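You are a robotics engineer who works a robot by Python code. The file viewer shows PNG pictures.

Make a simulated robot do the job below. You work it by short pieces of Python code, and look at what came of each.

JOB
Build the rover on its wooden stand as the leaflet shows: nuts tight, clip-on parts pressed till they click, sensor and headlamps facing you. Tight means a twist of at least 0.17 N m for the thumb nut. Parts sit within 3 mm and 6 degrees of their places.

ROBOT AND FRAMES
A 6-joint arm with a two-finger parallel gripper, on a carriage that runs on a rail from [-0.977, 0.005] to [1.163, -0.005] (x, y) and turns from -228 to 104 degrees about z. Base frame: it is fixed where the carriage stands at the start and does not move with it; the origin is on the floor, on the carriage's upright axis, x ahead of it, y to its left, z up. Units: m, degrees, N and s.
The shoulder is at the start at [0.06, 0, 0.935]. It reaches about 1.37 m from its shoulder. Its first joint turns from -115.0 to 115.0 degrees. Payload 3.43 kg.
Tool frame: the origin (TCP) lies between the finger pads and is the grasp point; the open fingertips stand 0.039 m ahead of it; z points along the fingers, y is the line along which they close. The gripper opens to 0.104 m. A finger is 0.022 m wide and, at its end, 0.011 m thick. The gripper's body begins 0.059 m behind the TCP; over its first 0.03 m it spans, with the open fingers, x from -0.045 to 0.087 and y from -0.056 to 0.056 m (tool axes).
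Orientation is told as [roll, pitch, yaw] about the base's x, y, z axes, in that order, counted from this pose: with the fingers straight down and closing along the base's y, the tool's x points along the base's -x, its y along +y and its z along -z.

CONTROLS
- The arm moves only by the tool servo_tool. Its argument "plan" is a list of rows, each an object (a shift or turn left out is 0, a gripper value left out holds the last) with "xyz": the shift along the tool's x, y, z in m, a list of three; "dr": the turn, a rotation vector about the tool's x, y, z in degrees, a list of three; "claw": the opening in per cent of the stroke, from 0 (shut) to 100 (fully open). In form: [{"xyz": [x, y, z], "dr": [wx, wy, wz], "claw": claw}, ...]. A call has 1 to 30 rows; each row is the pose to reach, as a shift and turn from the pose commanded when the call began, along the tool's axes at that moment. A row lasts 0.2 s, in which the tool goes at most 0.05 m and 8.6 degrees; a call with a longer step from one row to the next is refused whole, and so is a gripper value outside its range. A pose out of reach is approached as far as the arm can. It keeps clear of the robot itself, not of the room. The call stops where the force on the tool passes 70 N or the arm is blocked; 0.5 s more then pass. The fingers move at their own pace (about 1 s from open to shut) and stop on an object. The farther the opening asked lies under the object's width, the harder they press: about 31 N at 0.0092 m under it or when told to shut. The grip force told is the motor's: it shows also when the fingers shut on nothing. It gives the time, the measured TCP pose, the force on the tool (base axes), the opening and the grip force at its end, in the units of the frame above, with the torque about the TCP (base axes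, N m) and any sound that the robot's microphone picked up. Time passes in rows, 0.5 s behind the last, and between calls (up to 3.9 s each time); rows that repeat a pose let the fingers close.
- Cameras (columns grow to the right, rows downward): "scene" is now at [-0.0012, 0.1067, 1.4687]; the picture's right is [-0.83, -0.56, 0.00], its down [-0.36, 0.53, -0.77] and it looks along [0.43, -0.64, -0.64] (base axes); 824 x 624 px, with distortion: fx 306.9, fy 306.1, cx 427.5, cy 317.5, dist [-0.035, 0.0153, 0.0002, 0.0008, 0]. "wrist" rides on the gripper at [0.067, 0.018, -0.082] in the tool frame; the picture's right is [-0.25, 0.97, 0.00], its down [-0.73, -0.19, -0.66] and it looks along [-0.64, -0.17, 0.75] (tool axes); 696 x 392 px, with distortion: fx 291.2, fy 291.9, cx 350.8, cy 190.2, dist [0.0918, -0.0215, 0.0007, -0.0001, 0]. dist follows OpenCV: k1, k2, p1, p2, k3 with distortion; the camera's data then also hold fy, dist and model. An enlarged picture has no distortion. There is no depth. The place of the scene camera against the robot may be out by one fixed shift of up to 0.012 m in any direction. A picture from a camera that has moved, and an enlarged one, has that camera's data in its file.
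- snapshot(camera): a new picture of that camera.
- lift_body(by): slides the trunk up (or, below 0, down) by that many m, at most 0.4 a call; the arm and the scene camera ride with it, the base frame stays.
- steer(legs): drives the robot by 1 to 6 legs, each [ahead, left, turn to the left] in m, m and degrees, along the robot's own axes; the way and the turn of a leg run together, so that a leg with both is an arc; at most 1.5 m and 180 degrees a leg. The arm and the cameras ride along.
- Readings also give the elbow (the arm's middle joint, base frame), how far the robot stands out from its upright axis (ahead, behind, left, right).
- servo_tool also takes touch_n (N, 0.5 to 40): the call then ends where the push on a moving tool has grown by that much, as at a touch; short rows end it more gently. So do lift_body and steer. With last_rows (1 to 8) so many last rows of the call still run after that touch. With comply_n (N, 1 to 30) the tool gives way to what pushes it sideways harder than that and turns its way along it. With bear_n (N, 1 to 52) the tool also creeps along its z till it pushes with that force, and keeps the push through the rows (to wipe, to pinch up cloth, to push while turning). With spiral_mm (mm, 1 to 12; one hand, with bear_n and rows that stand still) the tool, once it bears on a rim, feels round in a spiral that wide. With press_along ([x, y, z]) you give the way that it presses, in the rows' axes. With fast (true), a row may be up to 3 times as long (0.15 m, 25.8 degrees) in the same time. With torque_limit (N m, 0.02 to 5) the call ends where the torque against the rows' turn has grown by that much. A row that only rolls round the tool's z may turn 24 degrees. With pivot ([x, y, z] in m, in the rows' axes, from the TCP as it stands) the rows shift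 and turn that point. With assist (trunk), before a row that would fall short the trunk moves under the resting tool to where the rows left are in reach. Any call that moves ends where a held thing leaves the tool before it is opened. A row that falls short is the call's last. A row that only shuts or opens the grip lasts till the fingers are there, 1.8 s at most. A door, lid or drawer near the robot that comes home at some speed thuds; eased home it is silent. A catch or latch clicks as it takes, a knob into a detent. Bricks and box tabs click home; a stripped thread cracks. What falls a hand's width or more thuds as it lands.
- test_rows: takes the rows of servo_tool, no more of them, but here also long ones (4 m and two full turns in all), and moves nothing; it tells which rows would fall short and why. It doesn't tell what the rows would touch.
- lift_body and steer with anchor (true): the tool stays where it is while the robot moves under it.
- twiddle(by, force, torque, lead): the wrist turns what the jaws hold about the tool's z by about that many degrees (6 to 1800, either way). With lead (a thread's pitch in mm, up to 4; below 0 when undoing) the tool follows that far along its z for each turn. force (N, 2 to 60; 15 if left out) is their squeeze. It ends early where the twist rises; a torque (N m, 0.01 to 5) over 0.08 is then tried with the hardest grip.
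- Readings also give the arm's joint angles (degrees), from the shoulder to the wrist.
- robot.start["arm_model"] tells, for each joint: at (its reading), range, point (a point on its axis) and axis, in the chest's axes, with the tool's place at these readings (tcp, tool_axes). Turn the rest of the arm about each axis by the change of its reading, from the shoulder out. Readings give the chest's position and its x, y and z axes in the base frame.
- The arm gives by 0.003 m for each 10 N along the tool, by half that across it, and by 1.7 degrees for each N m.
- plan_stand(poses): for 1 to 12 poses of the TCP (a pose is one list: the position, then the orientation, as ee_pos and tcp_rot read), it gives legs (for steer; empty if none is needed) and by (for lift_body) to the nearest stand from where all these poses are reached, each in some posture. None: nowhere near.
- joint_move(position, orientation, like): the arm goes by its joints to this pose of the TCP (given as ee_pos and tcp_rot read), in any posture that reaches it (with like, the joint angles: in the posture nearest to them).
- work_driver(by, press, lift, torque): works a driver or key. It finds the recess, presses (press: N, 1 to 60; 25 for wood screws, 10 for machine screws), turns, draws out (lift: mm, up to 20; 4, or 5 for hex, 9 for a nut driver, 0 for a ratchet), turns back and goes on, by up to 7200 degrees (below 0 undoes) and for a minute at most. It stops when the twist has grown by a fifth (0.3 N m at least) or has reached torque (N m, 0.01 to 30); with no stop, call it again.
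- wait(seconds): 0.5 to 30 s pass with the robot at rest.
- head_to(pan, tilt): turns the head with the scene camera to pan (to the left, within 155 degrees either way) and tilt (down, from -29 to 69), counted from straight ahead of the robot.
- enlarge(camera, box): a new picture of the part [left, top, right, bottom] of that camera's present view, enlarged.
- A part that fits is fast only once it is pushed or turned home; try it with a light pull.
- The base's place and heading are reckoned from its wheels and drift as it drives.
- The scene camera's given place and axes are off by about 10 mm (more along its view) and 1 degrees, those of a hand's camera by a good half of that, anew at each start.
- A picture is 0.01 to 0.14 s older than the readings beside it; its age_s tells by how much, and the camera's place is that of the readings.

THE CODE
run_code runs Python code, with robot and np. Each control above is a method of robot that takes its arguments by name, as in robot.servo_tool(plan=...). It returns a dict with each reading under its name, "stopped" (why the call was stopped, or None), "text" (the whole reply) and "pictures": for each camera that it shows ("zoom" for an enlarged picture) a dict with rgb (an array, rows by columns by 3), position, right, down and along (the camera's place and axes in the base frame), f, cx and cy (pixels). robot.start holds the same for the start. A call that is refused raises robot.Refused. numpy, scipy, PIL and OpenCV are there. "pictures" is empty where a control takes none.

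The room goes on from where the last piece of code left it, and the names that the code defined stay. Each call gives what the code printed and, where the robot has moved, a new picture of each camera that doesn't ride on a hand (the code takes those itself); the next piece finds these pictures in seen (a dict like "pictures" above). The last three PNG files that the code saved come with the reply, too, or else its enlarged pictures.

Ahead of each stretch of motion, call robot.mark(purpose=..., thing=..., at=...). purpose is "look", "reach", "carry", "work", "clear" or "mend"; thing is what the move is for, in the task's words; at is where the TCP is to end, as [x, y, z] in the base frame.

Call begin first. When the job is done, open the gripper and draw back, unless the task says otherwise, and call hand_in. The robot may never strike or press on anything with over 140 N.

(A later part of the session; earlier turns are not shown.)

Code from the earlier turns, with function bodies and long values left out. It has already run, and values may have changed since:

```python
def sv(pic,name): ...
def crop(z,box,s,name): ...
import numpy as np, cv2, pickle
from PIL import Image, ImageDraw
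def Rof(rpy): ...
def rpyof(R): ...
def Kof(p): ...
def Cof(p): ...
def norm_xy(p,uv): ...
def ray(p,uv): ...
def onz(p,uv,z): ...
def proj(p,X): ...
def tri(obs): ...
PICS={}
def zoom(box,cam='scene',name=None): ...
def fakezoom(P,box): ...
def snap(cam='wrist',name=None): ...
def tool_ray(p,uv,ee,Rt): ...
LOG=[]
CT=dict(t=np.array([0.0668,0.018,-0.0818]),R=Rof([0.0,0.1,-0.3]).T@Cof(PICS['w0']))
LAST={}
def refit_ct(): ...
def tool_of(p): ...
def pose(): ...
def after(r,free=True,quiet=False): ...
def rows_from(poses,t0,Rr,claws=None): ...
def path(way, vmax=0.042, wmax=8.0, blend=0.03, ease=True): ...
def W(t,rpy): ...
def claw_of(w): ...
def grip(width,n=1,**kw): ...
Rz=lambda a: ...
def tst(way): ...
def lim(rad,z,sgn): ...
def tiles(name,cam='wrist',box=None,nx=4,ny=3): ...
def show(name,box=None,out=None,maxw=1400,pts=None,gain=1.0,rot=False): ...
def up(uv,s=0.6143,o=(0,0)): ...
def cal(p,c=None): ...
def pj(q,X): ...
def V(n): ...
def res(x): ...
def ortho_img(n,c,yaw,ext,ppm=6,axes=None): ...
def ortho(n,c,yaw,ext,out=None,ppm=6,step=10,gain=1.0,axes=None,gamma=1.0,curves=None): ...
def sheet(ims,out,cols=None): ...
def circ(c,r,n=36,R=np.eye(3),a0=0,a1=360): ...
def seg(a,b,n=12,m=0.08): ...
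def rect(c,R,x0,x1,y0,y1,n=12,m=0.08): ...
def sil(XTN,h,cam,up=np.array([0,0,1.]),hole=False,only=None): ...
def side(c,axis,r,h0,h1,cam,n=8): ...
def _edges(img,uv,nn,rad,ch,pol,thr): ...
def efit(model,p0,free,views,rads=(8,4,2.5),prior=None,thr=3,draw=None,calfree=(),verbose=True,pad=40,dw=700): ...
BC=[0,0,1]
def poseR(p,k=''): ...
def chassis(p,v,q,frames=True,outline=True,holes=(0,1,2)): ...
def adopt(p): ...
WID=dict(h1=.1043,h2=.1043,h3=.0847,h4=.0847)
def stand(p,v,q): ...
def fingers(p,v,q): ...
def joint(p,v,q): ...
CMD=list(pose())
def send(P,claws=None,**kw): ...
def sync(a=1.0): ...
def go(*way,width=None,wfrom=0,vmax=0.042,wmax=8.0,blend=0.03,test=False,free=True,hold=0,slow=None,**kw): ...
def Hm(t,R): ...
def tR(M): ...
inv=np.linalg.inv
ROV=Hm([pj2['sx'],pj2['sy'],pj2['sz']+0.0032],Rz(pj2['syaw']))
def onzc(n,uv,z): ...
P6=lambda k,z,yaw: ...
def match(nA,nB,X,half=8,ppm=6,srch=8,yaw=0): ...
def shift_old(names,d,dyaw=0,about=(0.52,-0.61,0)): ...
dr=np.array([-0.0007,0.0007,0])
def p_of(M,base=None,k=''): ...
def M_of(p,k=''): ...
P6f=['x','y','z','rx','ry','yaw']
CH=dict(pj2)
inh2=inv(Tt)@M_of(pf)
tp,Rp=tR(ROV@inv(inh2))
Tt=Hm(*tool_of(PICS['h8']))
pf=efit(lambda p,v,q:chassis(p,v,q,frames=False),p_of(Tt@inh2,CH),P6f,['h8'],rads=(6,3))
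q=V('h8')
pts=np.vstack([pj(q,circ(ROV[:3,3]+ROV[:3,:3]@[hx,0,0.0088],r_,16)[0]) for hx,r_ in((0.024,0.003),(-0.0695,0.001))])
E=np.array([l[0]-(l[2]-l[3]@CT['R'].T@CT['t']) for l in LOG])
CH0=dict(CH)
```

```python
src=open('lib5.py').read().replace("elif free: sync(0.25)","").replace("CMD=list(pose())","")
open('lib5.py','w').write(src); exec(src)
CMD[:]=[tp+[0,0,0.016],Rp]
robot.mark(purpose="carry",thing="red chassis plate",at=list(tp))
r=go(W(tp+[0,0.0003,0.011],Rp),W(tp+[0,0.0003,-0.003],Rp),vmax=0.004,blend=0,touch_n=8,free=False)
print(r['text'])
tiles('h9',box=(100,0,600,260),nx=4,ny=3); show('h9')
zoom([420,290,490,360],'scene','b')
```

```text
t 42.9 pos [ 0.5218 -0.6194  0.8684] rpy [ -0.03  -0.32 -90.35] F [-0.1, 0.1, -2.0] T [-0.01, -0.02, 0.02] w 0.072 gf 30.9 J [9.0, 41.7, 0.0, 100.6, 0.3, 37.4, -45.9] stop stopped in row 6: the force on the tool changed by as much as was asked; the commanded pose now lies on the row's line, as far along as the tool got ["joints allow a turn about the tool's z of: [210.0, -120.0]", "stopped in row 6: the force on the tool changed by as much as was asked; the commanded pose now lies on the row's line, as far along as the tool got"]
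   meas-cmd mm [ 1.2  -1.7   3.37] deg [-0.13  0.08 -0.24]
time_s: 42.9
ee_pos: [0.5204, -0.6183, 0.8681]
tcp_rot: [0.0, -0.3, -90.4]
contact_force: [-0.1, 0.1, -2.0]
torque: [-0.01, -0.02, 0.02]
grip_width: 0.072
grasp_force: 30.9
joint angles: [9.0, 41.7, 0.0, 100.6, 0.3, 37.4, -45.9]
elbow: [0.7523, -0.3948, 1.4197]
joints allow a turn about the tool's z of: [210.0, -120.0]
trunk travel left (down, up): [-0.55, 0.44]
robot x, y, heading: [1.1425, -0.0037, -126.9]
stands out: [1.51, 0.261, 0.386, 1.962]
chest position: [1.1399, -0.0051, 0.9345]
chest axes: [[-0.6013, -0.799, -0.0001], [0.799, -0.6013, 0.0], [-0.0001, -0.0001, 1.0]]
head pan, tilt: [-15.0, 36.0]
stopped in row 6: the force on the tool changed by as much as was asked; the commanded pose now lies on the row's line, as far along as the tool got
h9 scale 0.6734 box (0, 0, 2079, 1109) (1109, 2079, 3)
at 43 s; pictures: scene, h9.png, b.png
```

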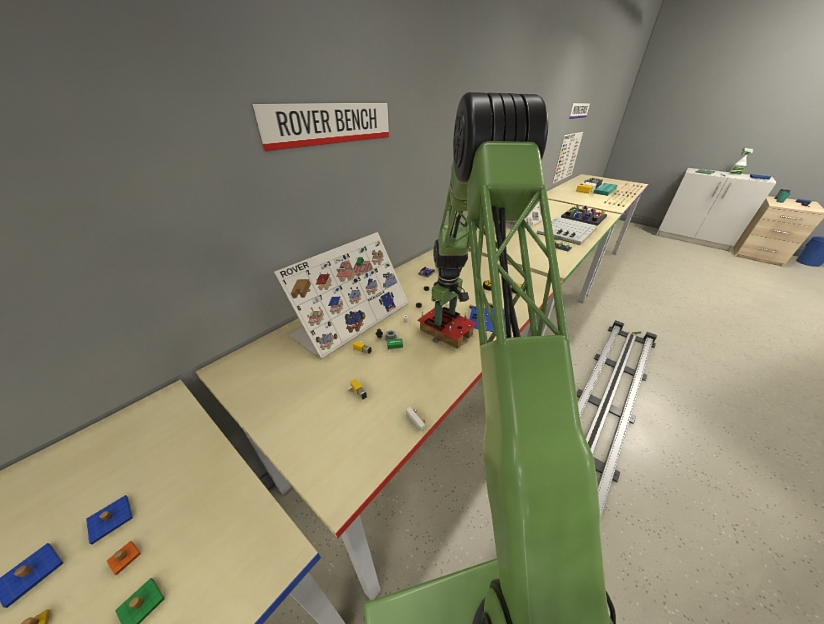

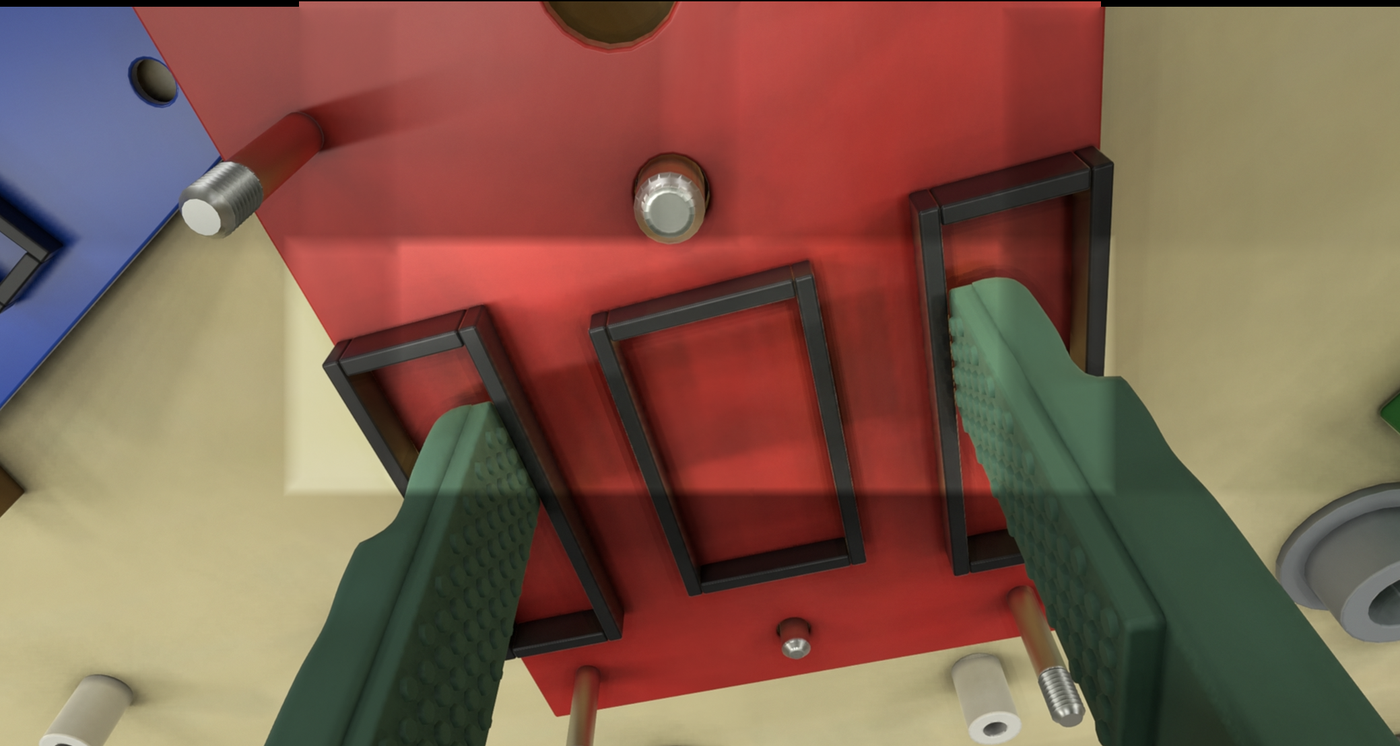

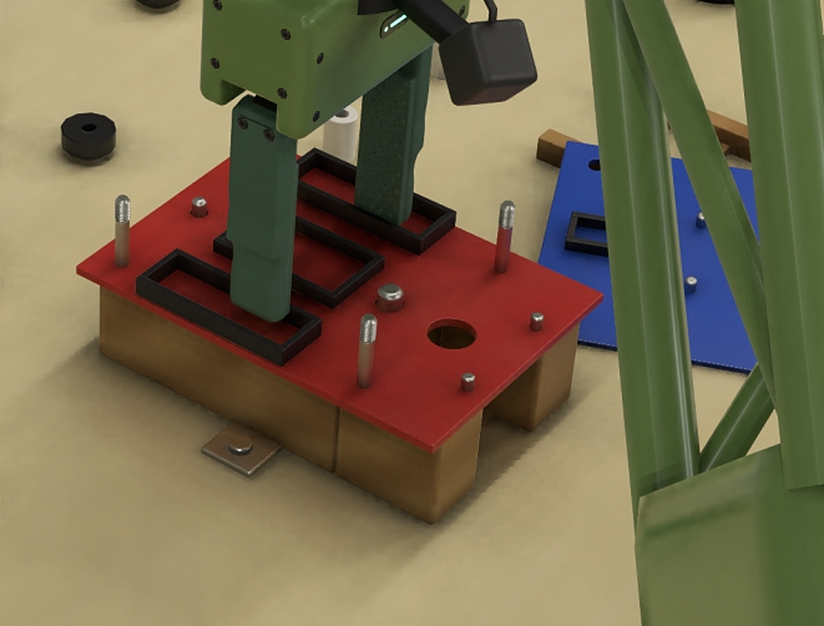

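```python
CMD[:]=[np.array([tp[0],tp[1]+0.0003,0.8683]),Rp]
src=open('lib5.py').read()
src=src.replace("""    if r['stopped'] or 'out of reach' in r['text'] or 'bear_n' in kw or 'comply_n' in kw: sync(1.0)""",
"""    m=(t+np.array(r['ee_pos']))/2
    if 'comply_n' in kw or 'bear_n' in kw or 'out of reach' in r['text']: sync(1.0); CMD[0]=m
    elif r['stopped']:
        Q=[C0]+P; best=None
        for (a,Ra),(b,Rb) in zip(Q[:-1],Q[1:]):
            s_=np.clip((m-a)@(b-a)/max((b-a)@(b-a),1e-12),0,1); x_=a+s_*(b-a); e=np.linalg.norm(m-x_)
            if best is None or e<best[0]: best=(e,x_,Rot.from_rotvec(s_*Rot.from_matrix(Rb@Ra.T).as_rotvec()).as_matrix()@Ra)
        CMD[:]=best[1:]; print('   cmd now',CMD[0])
    elif free: DEV.append((CMD[0].copy(),m-CMD[0],Rot.from_matrix(R@CMD[1].T).as_rotvec(degrees=True),Rot.from_matrix(Rof(r['tcp_rot'])@CMD[1].T).as_rotvec(degrees=True)))""")
src=src.replace("    P=path([tuple(CMD)]+list(way)","    C0=tuple(CMD); P=path([tuple(CMD)]+list(way)")
open('lib5.py','w').write(src); DEV=[]; exec(src)
print({k:PICS['s7'][k] for k in('position','along')}, {k:seen['scene'][k] for k in('position','along')})
tiles('s9','scene',box=(330,290,480,440),nx=2,ny=2)
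sheet([ortho(n,[0.874,-0.458,z],90,(-60,60,-35,35),ppm=6) for z in(0.795,0.80) for n in('s4','s9')],'a',2)
zoom([398,400,434,436],'scene','b')
```

```text
{'position': array([ 1.2452, -0.1422,  1.476 ]), 'along': array([-0.6374, -0.4978, -0.5881])} {'position': array([ 1.2452, -0.1422,  1.4759]), 'along': array([-0.6374, -0.4978, -0.5881])}
at 43 s; pictures: a.png, b.png
```

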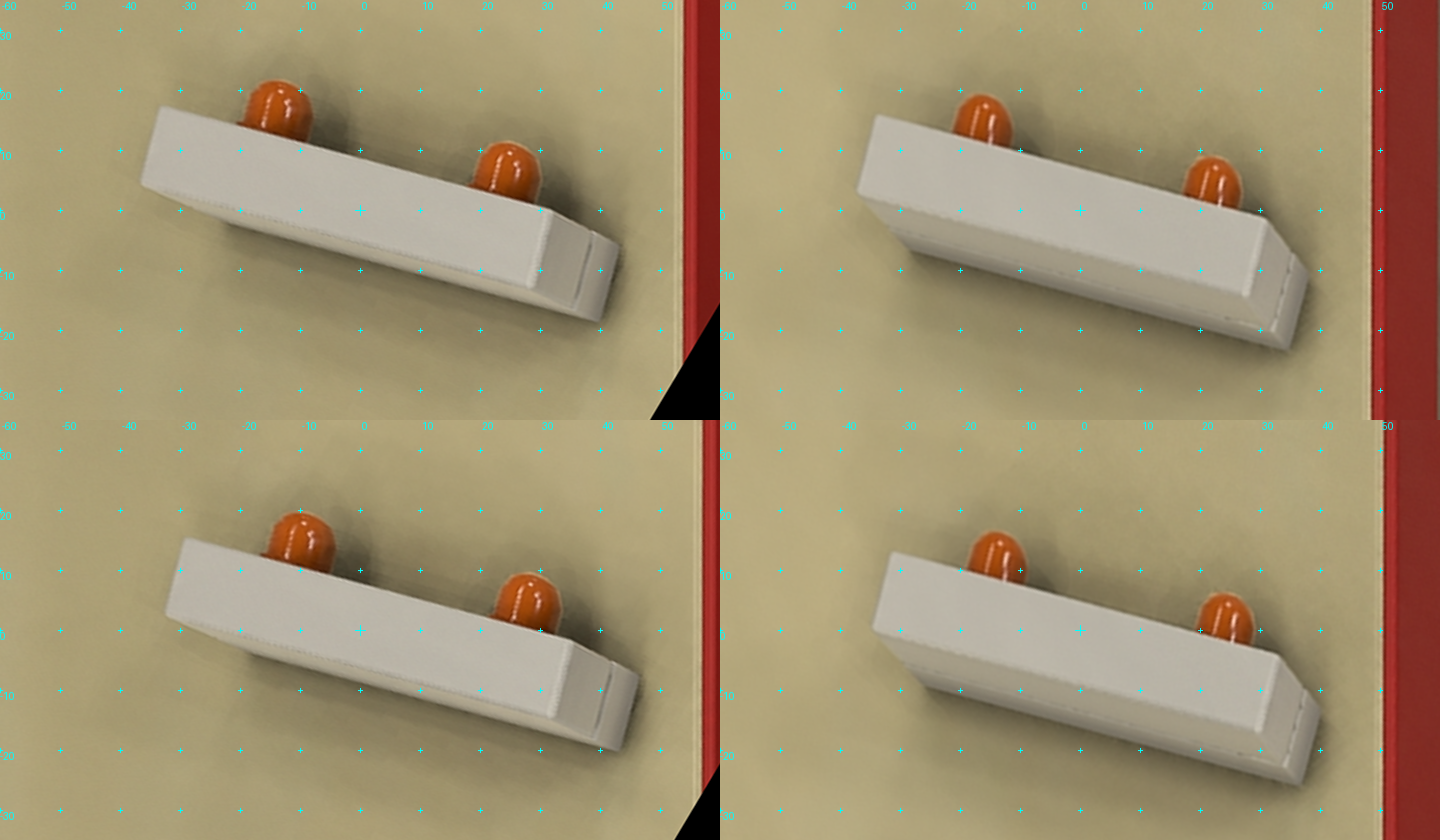

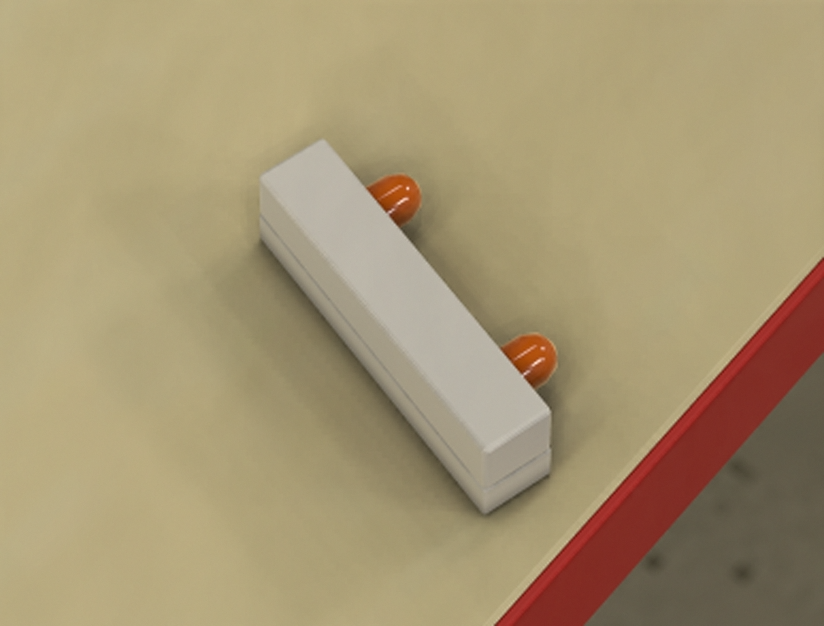

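```python
robot.mark(purpose="clear",thing="red chassis plate",at=list(CMD[0]+[0,0,0.06]))
t=CMD[0].copy(); R=CMD[1].copy()
r=send([(t-[0,0,0.0003],R)]*2,[claw_of(0.081)]*2); after(r,False)
lampc=np.array([0.874-0.002,-0.458-0.002,0.798])
robot.mark(purpose="reach",thing="headlamp bar",at=[0.872,-0.460,0.828])
go(W(t+[0,0,0.06],R),W([0.86,-0.468,0.92],-105),W([*lampc[:2],0.868],-105),width=0.036,wfrom=3)
tiles('h10',box=(150,0,550,230),nx=3,ny=2); show('h10')
tiles('s10','scene',box=(330,290,490,440),nx=2,ny=2); show('s10')
```

```text
t 43.6 pos [ 0.5203 -0.6185  0.8698] rpy [ -0.08  -0.29 -90.13] F [0.9, -1.0, -0.4] T [-0.02, 0.02, 0.02] w 0.0804 gf 0.1 J [9.0, 41.7, 0.0, 100.6, 0.3, 37.4, -46.2] stop None ["joints allow a turn about the tool's z of: [210.0, -120.0]"]
t 46.7 pos [ 0.8714 -0.4613  0.8685] rpy [  -0.25    0.17 -104.86] F [0.5, 1.3, 0.3] T [0.01, 0.02, 0.0] w 0.0359 gf 0.0 J [-7.3, 26.9, 0.0, 144.3, -1.1, 8.8, -13.7] stop None ["joints allow a turn about the tool's z of: [190.0, -160.0]"]
   meas-cmd mm [-0.67 -1.41  0.42] deg [0.25 0.18 0.15]
h10 scale 1.0744 box (0, 0, 1303, 756) (756, 1303, 3)
s10 scale 0.8403 box (0, 0, 1266, 1190) (1190, 1266, 3)
at 47 s; pictures: scene, h10.png, s10.png
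```

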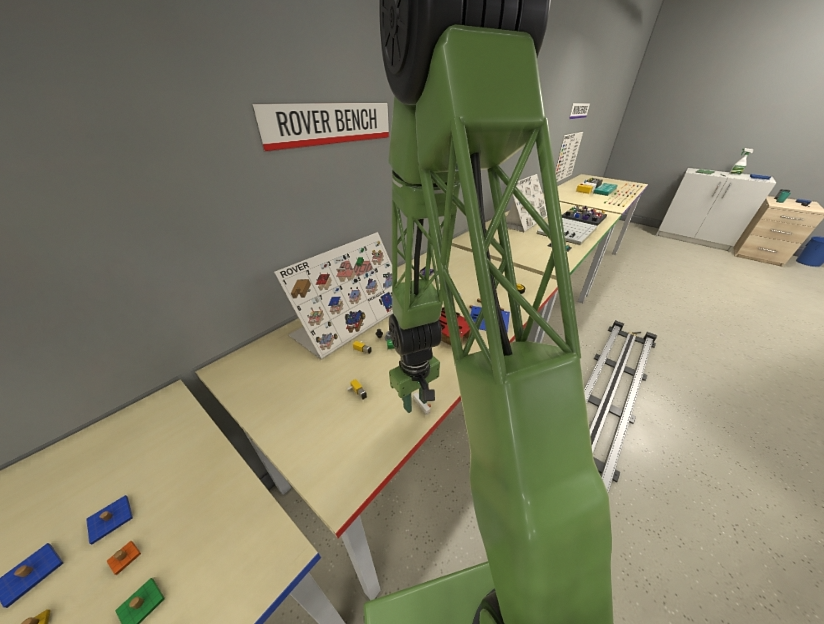

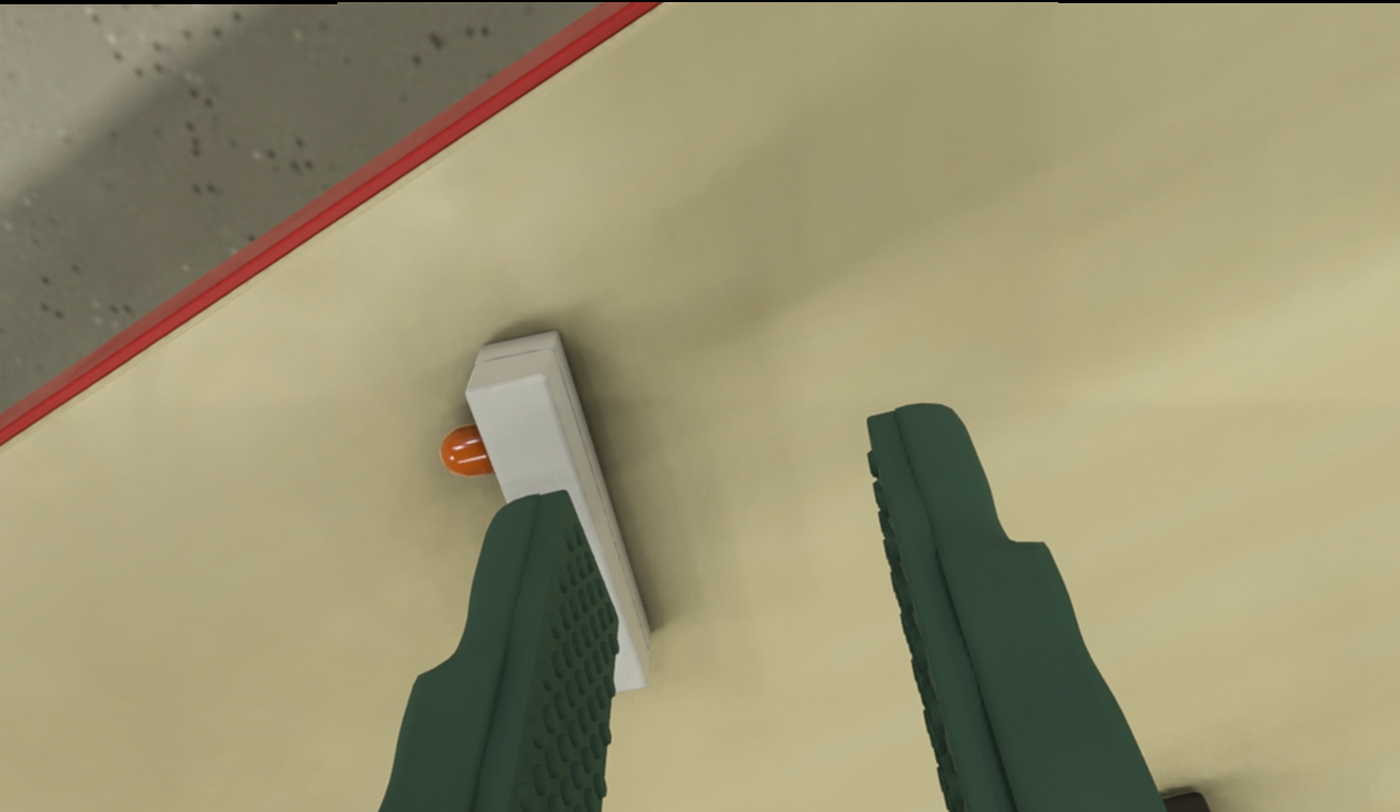

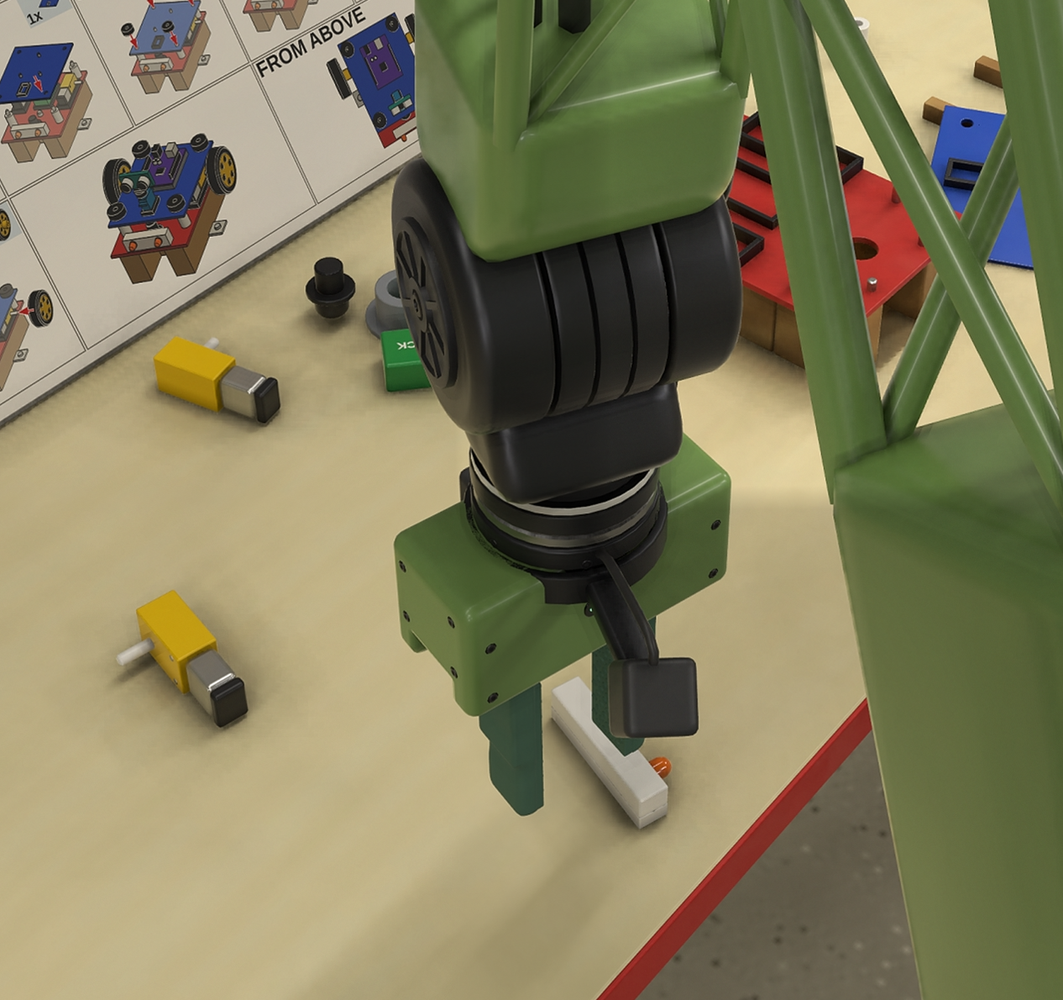

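```python
lib6 = r'''
def setpose(name,t,R):
    M=PICS[name]; M.setdefault('rep',tool_of(M)); M['position']=t+R@CT['t']; M['right'],M['down'],M['along']=(R@CT['R']).T
def wrist(name,box=(100,0,600,260),nx=4,ny=3,cmd=True):
    tiles(name,box=box,nx=nx,ny=ny); WID[name]=LAST['grip_width']
    if cmd: setpose(name,*CMD)
    return name
def hits(cam,X,M,lo,hi):
    """does the segment cam->X cross the box lo..hi of frame M"""
    Mi=inv(M); o=Mi[:3,:3]@cam+Mi[:3,3]; D=X@Mi[:3,:3].T+Mi[:3,3]-o; D=np.where(np.abs(D)<1e-12,1e-12,D)
    a=(np.array(lo)-o)/D; b=(np.array(hi)-o)/D; t0=np.minimum(a,b).max(1); t1=np.maximum(a,b).min(1)
    return (t0<t1)&(t0<0.997)&(t1>0)
def nofing(L,v,q,extra=()):
    B=list(extra)
    if PICS[v].get('cam')=='wrist' and v in WID:
        M=Hm(*tool_of(PICS[v])); w=WID[v]/2
        for lo,hi in(((-.0125,w-.0005,.018),(.0125,w+.0115,.040)),((-.0135,w-.0005,-.07),(.0135,w+.017,.021))):
            B+= [(M,lo,hi),(M,(lo[0],-hi[1],lo[2]),(hi[0],-lo[1],hi[2]))]
        B.append((M,(-.03,-.09,-.12),(.031,.09,-.057)))
    out=[]
    for X,T,ok,ch,pol in L:
        ok=ok.copy()
        for M,lo,hi in B: ok&=~hits(q['position'],X,M,lo,hi)
        out.append((X,T,ok,ch,pol))
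    return out
def boxm(M,lo,hi,cam,n=8,crease=False,skip_bottom=False,ch=None,m=0.1):
    lo=np.array(lo,float);hi=np.array(hi,float); o=inv(M)[:3]@np.r_[cam,1]; Xs=[];Ts=[];ok=[]
    for ax in range(3):
        a,b=[i for i in range(3) if i!=ax]
        for sa in(0,1):
            for sb in(0,1):
                P=np.zeros(3);P[a]=(lo,hi)[sa][a];P[b]=(lo,hi)[sb][b]; Q=P.copy();P[ax]=lo[ax];Q[ax]=hi[ax]
                va=(o[a]>hi[a]) if sa else (o[a]<lo[a]); vb=(o[b]>hi[b]) if sb else (o[b]<lo[b])
                k=(va!=vb) or (crease and va and vb)
                if skip_bottom and ax!=2 and b==2 and sb==0: k=False
                nn=n if (hi[ax]-lo[ax])>0.025 else max(3,n//2)
                X,T=seg(M[:3,:3]@P+M[:3,3],M[:3,:3]@Q+M[:3,3],nn,m if nn==n else 0.22); Xs.append(X);Ts.append(T);ok+=[k]*nn
    return (np.vstack(Xs),np.vstack(Ts),np.array(ok),ch,0)
'''
open('lib6.py','w').write(lib6); exec(lib6)
WID['h10']=0.0359; setpose('h10',*CMD)
TZ=0.7805
for uv,z in(((467,391),.798),((545,374),.798),((557,331),TZ),((646,686),.798)): print(onzc('h10',up(uv,1.0744),z))
for n in('s4','s9'): print(n,[onzc(n,pj(V(n),[0.874,-0.458,0.798])[0],0.798)])
def lampm(p,v,q):
    return nofing([boxm(M_of(p),(-p['a'],-p['b'],0),(p['a'],p['b'],p['h']),q['position'],ch=BC)],v,q)
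pl=dict(x=0.872,y=-0.459,z=TZ,yaw=165,a=.007,b=.0335,h=.018)
pl1=efit(lampm,pl,['x','y','yaw','a','b','h'],['s4'],rads=(12,6,3))
pl2=efit(lampm,pl1,['x','y','yaw'],['s9'],rads=(12,6,3))
sheet([ortho(n,[0.872,-0.46,0.798],-105,(-50,50,-35,35),ppm=6) for n in('h10','s4','s9')],'a',2)
```

```text
[ 0.8349 -0.4424  0.798 ]
[ 0.8473 -0.4462  0.798 ]
[ 0.8472 -0.4465  0.7805]
[ 0.8269 -0.5096  0.798 ]
s4 [array([ 0.874, -0.458,  0.798])]
s9 [array([ 0.874, -0.458,  0.798])]
x=0.87281(0.00017)  y=-0.45832(0.00035)  yaw=164.94693(0.16134)  a=0.00685(0.00007)  b=0.03349(0.00037)  h=0.01745(0.00083)
{'s4': (32, 0.05)}
x=0.87481(0.00007)  y=-0.45981(0.00008)  yaw=164.88968(0.17138)
{'s9': (32, 0.13)}
at 47 s; pictures: a.png
```

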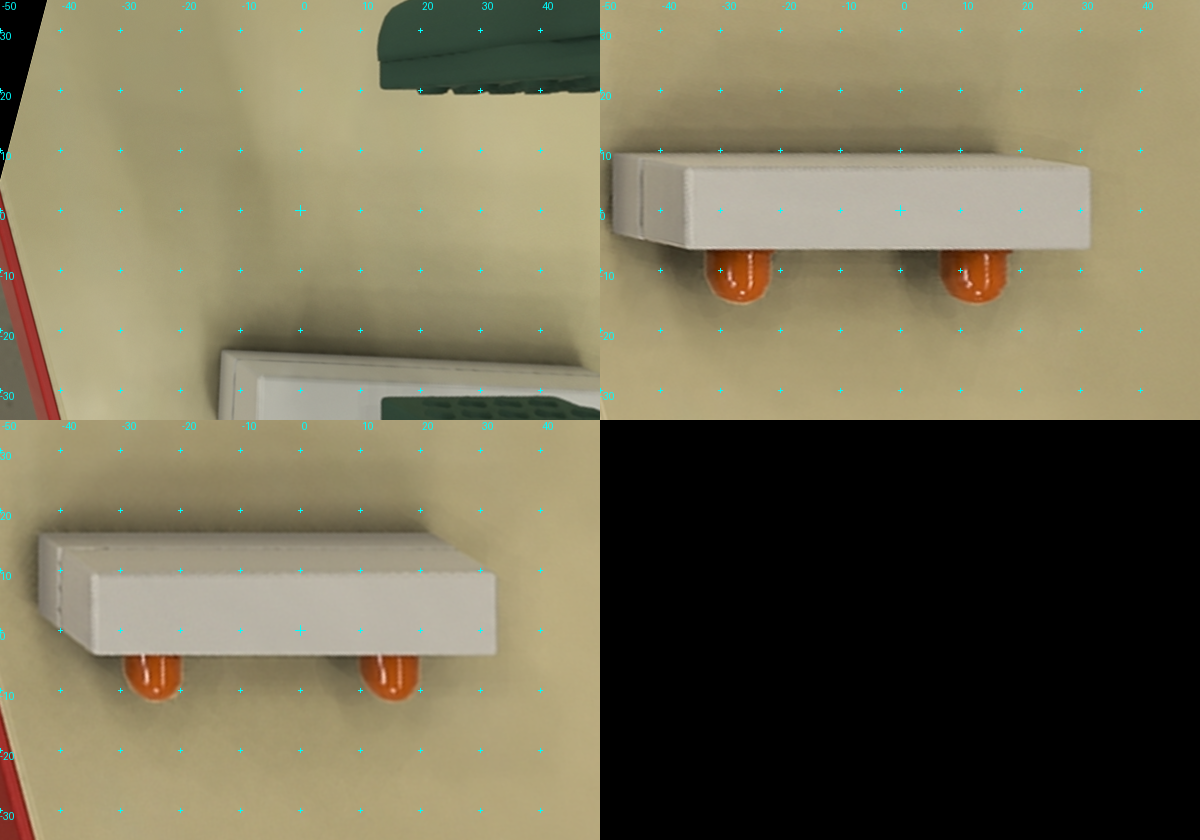

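```python
pl=dict(pl1); pl.update(x=0.8325,y=-0.4765,yaw=163)
def lampm(p,v,q,cr=True):
    return nofing([boxm(M_of(p),(-p['a'],-p['b'],0),(p['a'],p['b'],p['h']),q['position'],crease=cr,ch=BC)],v,q)
pl3=efit(lampm,pl,['x','y','yaw','a','b','h'],['h10'],rads=(12,6,3),draw='a',thr=1.5)
wrist('h10b',box=(150,0,550,230),nx=3,ny=2)
pl4=efit(lampm,pl3,['x','y','yaw'],['h10b'],rads=(12,6,3),thr=1.5)
Image.open('a.png').save('a2.png')
```

```text
Traceback (most recent call last):
  File "code40", line 5, in <module>
    pl3=efit(lampm,pl,['x','y','yaw','a','b','h'],['h10'],rads=(12,6,3),draw='a',thr=1.5)
ValueError: operands could not be broadcast together with shapes (80,2) (64,2)
at 47 s; pictures: none, as the robot has not moved
```

```python
s_=open('lib6.py').read().replace("nn=n if (hi[ax]-lo[ax])>0.025 else max(3,n//2)","nn=n").replace("m if nn==n else 0.22","m").replace("ch=None,m=0.1","ch=None,m=0.15")
open('lib6.py','w').write(s_); exec(s_)
pl.update(h=0.0175)
pl3=efit(lampm,pl,['x','y','yaw'],['h10'],rads=(10,5,3),thr=1.5)
pl3=efit(lampm,pl3,['x','y','yaw','a','b','h'],['h10'],rads=(4,3),draw='a',thr=1.5,prior=dict(h=(0.0175,0.001)))
wrist('h10b',box=(150,0,550,230),nx=3,ny=2)
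pl4=efit(lampm,pl3,['x','y','yaw'],['h10b'],rads=(6,3),thr=1.5)
Image.open('a.png').save('a2.png')
```

```text
x=0.83064(0.00005)  y=-0.47617(0.00004)  yaw=162.03929(0.09437)
{'h10': (50, 0.45)}
x=0.83058(0.00008)  y=-0.47631(0.00009)  yaw=162.04606(0.11212)  a=0.00679(0.00005)  b=0.03363(0.00009)  h=0.01675(0.00017)
{'h10': (50, 0.21)}
x=0.83058(0.00005)  y=-0.47631(0.00003)  yaw=162.06571(0.09205)
{'h10b': (50, 0.24)}
at 47 s; pictures: a.png, a2.png
```

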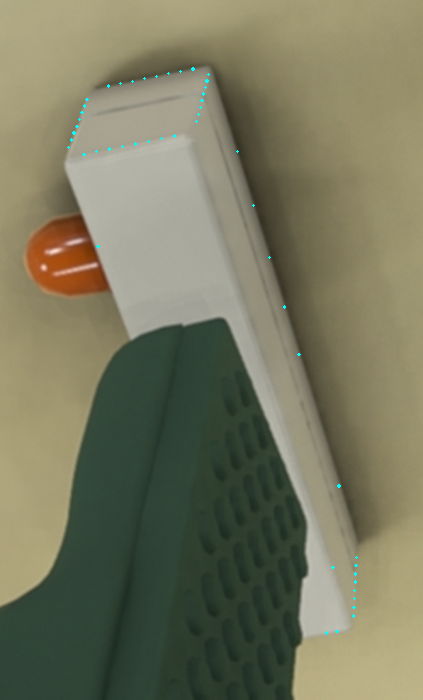

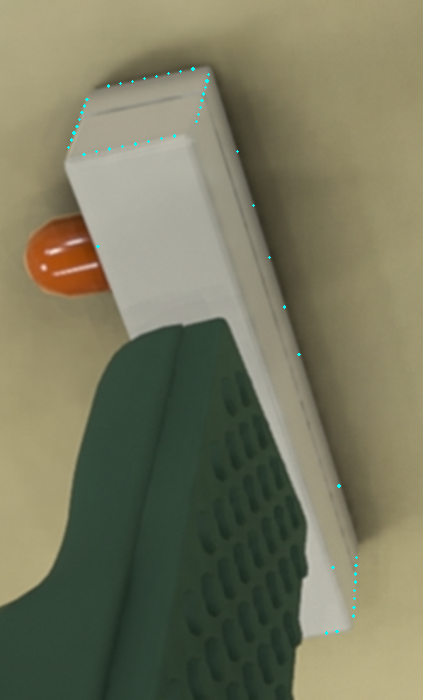

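```python
g=np.array([pl3['x'],pl3['y'],TZ+0.005+0.039]); yw=pl3['yaw']-270
robot.mark(purpose="reach",thing="headlamp bar",at=list(g))
go(W(g+[0,0,0.028],yw),W(g,yw),width=0.030,vmax=0.022,blend=0.015)
wrist('h11',box=(200,20,500,230),nx=2,ny=2)
pl5=efit(lampm,pl3,['x','y','yaw'],['h11'],rads=(12,6,3),thr=1.5)
print(inv(Hm(*CMD))@M_of(pl5)[:,3]); show('h11',maxw=1000)
```

```text
t 48.1 pos [ 0.8282 -0.4782  0.824 ] rpy [  -0.11    0.2  -107.79] F [0.1, 0.2, -0.4] T [0.02, -0.01, -0.01] w 0.0301 gf 0.0 J [-4.0, 32.6, 0.0, 141.3, -0.9, 6.3, -14.3] stop None ["joints allow a turn about the tool's z of: [190.0, -160.0]"]
   meas-cmd mm [-2.39 -1.91 -0.52] deg [0.22 0.05 0.17]
x=0.82906(0.00124)  y=-0.47645(0.00054)  yaw=160.67189(2.33191)
{'h11': (4, 0.12)}
[-0.0006 -0.0014  0.044   1.    ]
h11 scale 0.9372 box (0, 0, 1067, 747) (747, 1067, 3)
at 48 s; pictures: scene, h11.png
```

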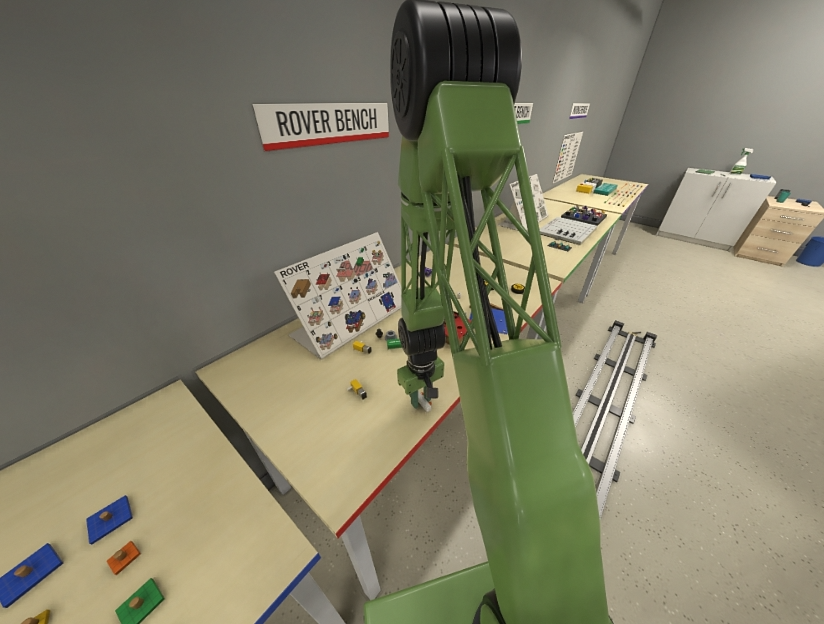

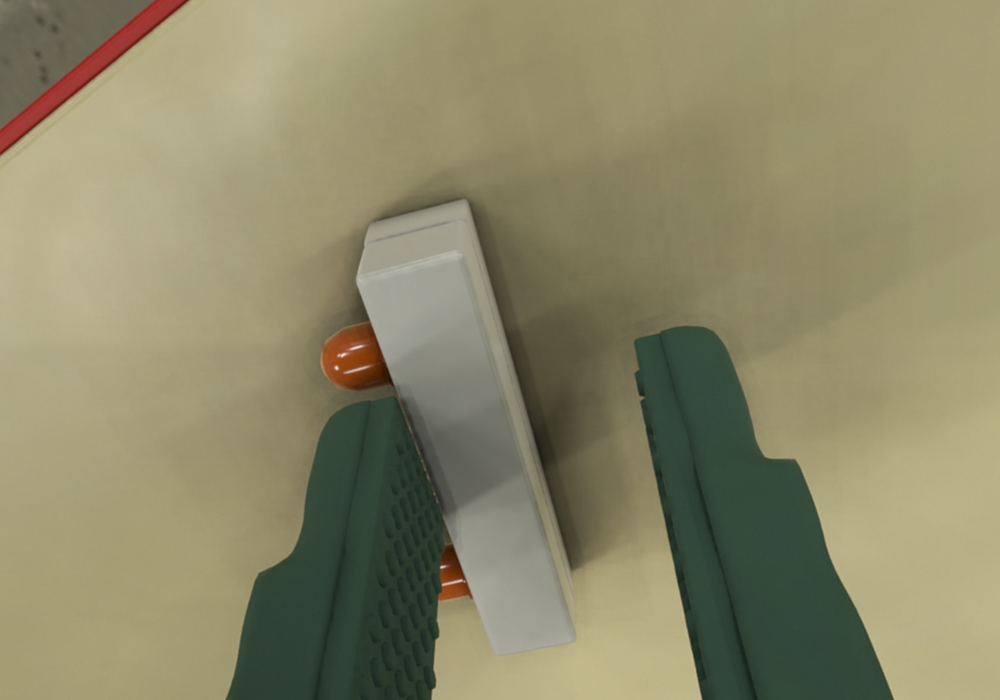

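```python
for uv,z in(((357,276),.7975),((463,252),.7975),((467,198),TZ),((575,641),.7975),((496,654),.7975)):
    X=onzc('h11',up(uv,.9372),z); print(X,(inv(Hm(*CMD))@np.r_[X,1])[:3]*1e3)
q=V('h11'); pts=pj(q,[CMD[0]+CMD[1]@[x_,y_,0.039] for x_ in(-.011,.011) for y_ in(-.015,.015)])
X,T,ok,_,_=boxm(M_of(pl3),(-.007,-.0335,0),(.007,.0335,.017),q['position'],crease=True)
show('h11',pts=np.vstack([pts,pj(q,X[ok])]),maxw=1000)
zoom([395,375,450,425],'scene','b')
```

```text
[ 0.824  -0.4472  0.7975] [ 25.6961 -15.2227  27.    ]
[ 0.8364 -0.4516  0.7975] [25.3258 -2.048  27.    ]
[ 0.8366 -0.4514  0.7805] [25.5348 -1.9134 44.    ]
[ 0.8154 -0.5148  0.7975] [-41.2844  -2.5613  27.    ]
[ 0.8032 -0.5104  0.7975] [-40.8937 -15.5765  27.    ]
h11 scale 0.9372 box (0, 0, 1067, 747) (747, 1067, 3)
at 48 s; pictures: h11.png, b.png
```

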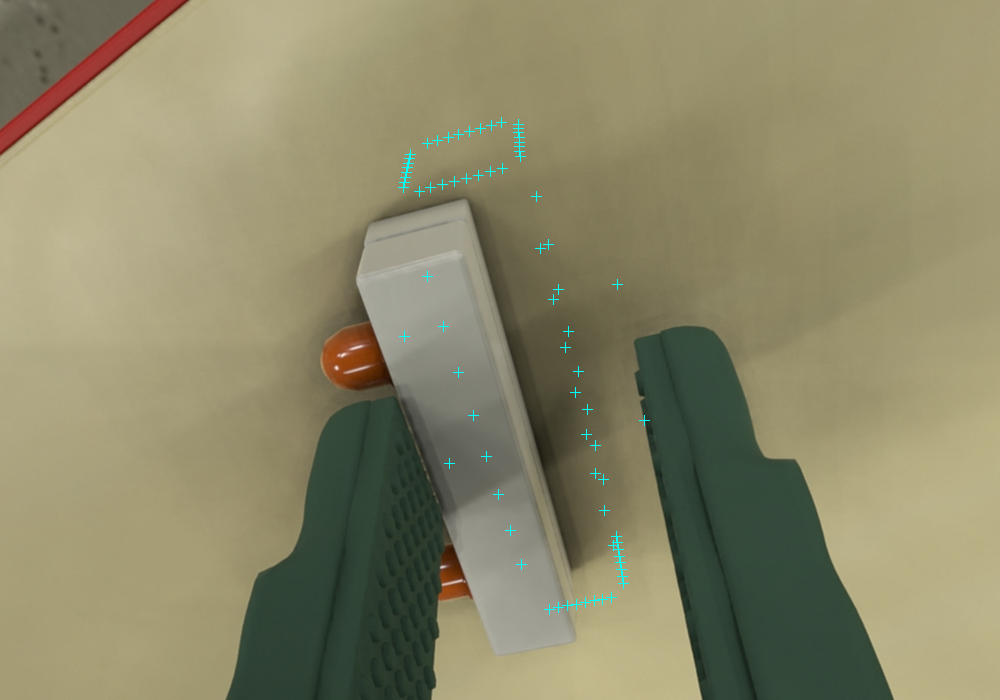

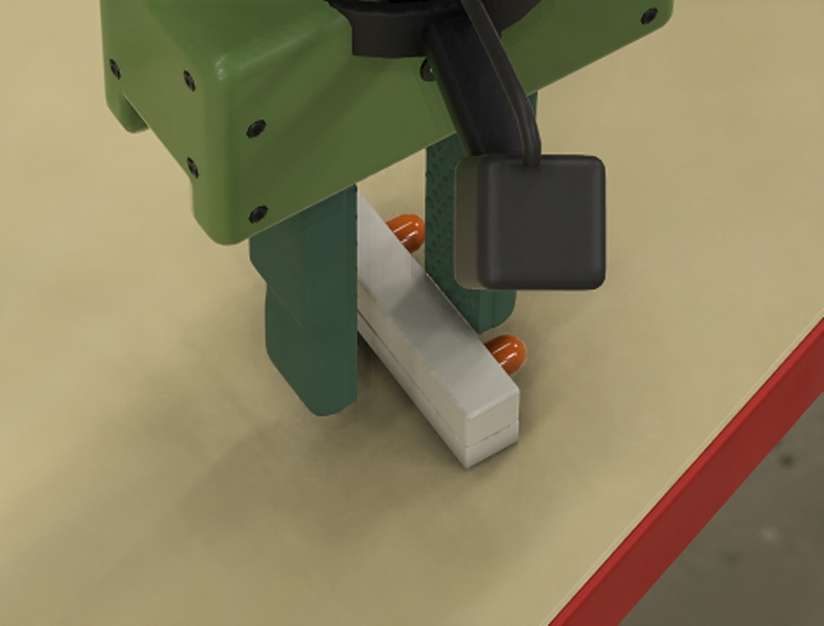

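```python
tiles('s11','scene',box=(380,360,470,430),nx=1,ny=1)
sheet([ortho(n,[0.8306,-0.4763,0.7975],-108,(-60,60,-45,45),ppm=6) for n in('s9','s10','s11','h10')],'a',2)
def tipinfo(n,uv,y):
    q=V(n); t_,R_=tool_of(PICS[n]); x=(np.array(uv,float)-[q['cx'],q['cy']])/q['f']; d=R_.T@(q['right']*x[0]+q['down']*x[1]+q['along']); o=R_.T@(q['position']-t_)
    return o,d,(o+d*(y-o[1])/d[1])*1e3,(o+d*(0.011-o[0])/d[0])*1e3
for n,s,w,pts in(('h11',.9372,.0301,[(396,398),(443,530),(636,339)]),('h10',1.0744,.0359,[(566,490),(618,622),(868,418)]),('h9',.6734,.072,[(490,402),(540,497),(950,290)]),('h3',.4685,.0847,[(524,297),(561,370),(918,201)]),('h2',.6143,.1043,[(490,299),(529,368),(961,183)])):
    for uv,sg in zip(pts,(-1,-1,1)): o,d,a,b=tipinfo(n,up(uv,s),sg*w/2); print(n,w,'on pad plane',np.round(a,1),'on x=11',np.round(b,1))
print(o)
```

```text
h11 0.0301 on pad plane [ 10.6 -15.   23.2] on x=11 [ 11.  -14.8  22.4]
h11 0.0301 on pad plane [-10.2 -15.   21.7] on x=11 [11.  -7.4 -7. ]
h11 0.0301 on pad plane [ 37.5  15.  -26. ] on x=11 [11.  15.8 23.1]
h10 0.0359 on pad plane [ 10.9 -18.   24.1] on x=11 [ 11.  -17.9  23.8]
h10 0.0359 on pad plane [ -9.8 -18.   24. ] on x=11 [11.  -9.6 -4.8]
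h10 0.0359 on pad plane [20.  18.   7.3] on x=11 [11.  18.6 24.1]
h9 0.072 on pad plane [ 10. -36.  32.] on x=11 [ 11.  -35.2  30.1]
h9 0.072 on pad plane [-10.8 -36.   33.7] on x=11 [ 11.  -22.5   1.2]
h9 0.072 on pad plane [10.8 36.  31.2] on x=11 [11.  35.9 30.8]
h3 0.0847 on pad plane [  9.9 -42.4  34.4] on x=11 [ 11.  -41.4  32.3]
h3 0.0847 on pad plane [-10.8 -42.3  34.2] on x=11 [ 11.  -27.2   1.6]
h3 0.0847 on pad plane [10.9 42.4 33. ] on x=11 [11.  42.3 32.9]
h2 0.1043 on pad plane [  9.3 -52.1  38.8] on x=11 [ 11.  -50.3  35.2]
h2 0.1043 on pad plane [-11.5 -52.1  39.1] on x=11 [ 11.  -33.9   4.5]
h2 0.1043 on pad plane [ 9.9 52.2 38.5] on x=11 [11.  51.4 36.1]
[ 0.0703  0.0141 -0.0869]
at 48 s; pictures: a.png
```

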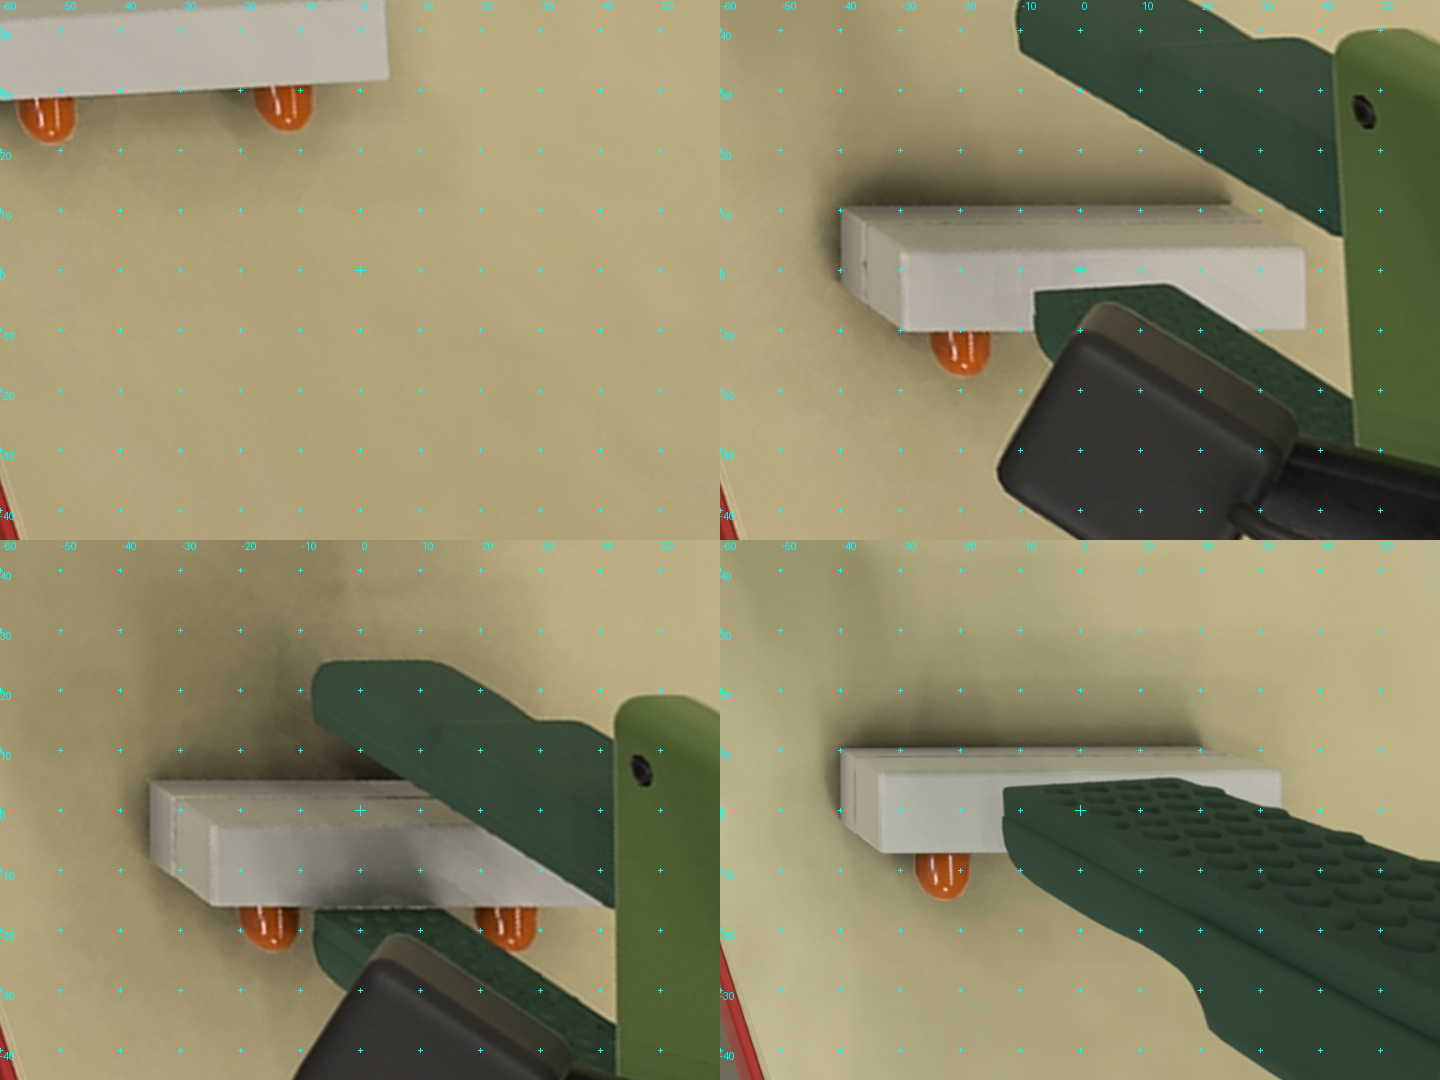

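```python
wrist('h11f',box=(150,60,550,330),nx=3,ny=3)
ims=[]
for n in('h2','h3','h5','h10','h11f'):
    q=V(n); t_,R_=tool_of(PICS[n]); w=WID[n]
    for sg in(-1,1):
        c=t_+R_@[0.011,0,0.016+0.22*w]+R_[:,1]*sg*w/2
        # look at the near side face of the finger (plane x=+11 mm): across = tool y, up = -tool z
        ims.append(ortho(n,c,0,(-9,9,-5,9),ppm=16,step=2,axes=np.c_[R_[:,1],-R_[:,2],R_[:,0]],gamma=0.7))
sheet(ims[0::2]+ims[1::2],'a',5); show('h11f')
```

```text
h11f scale 0.861 box (0, 0, 1626, 1115) (1115, 1626, 3)
at 48 s; pictures: a.png, h11f.png
```

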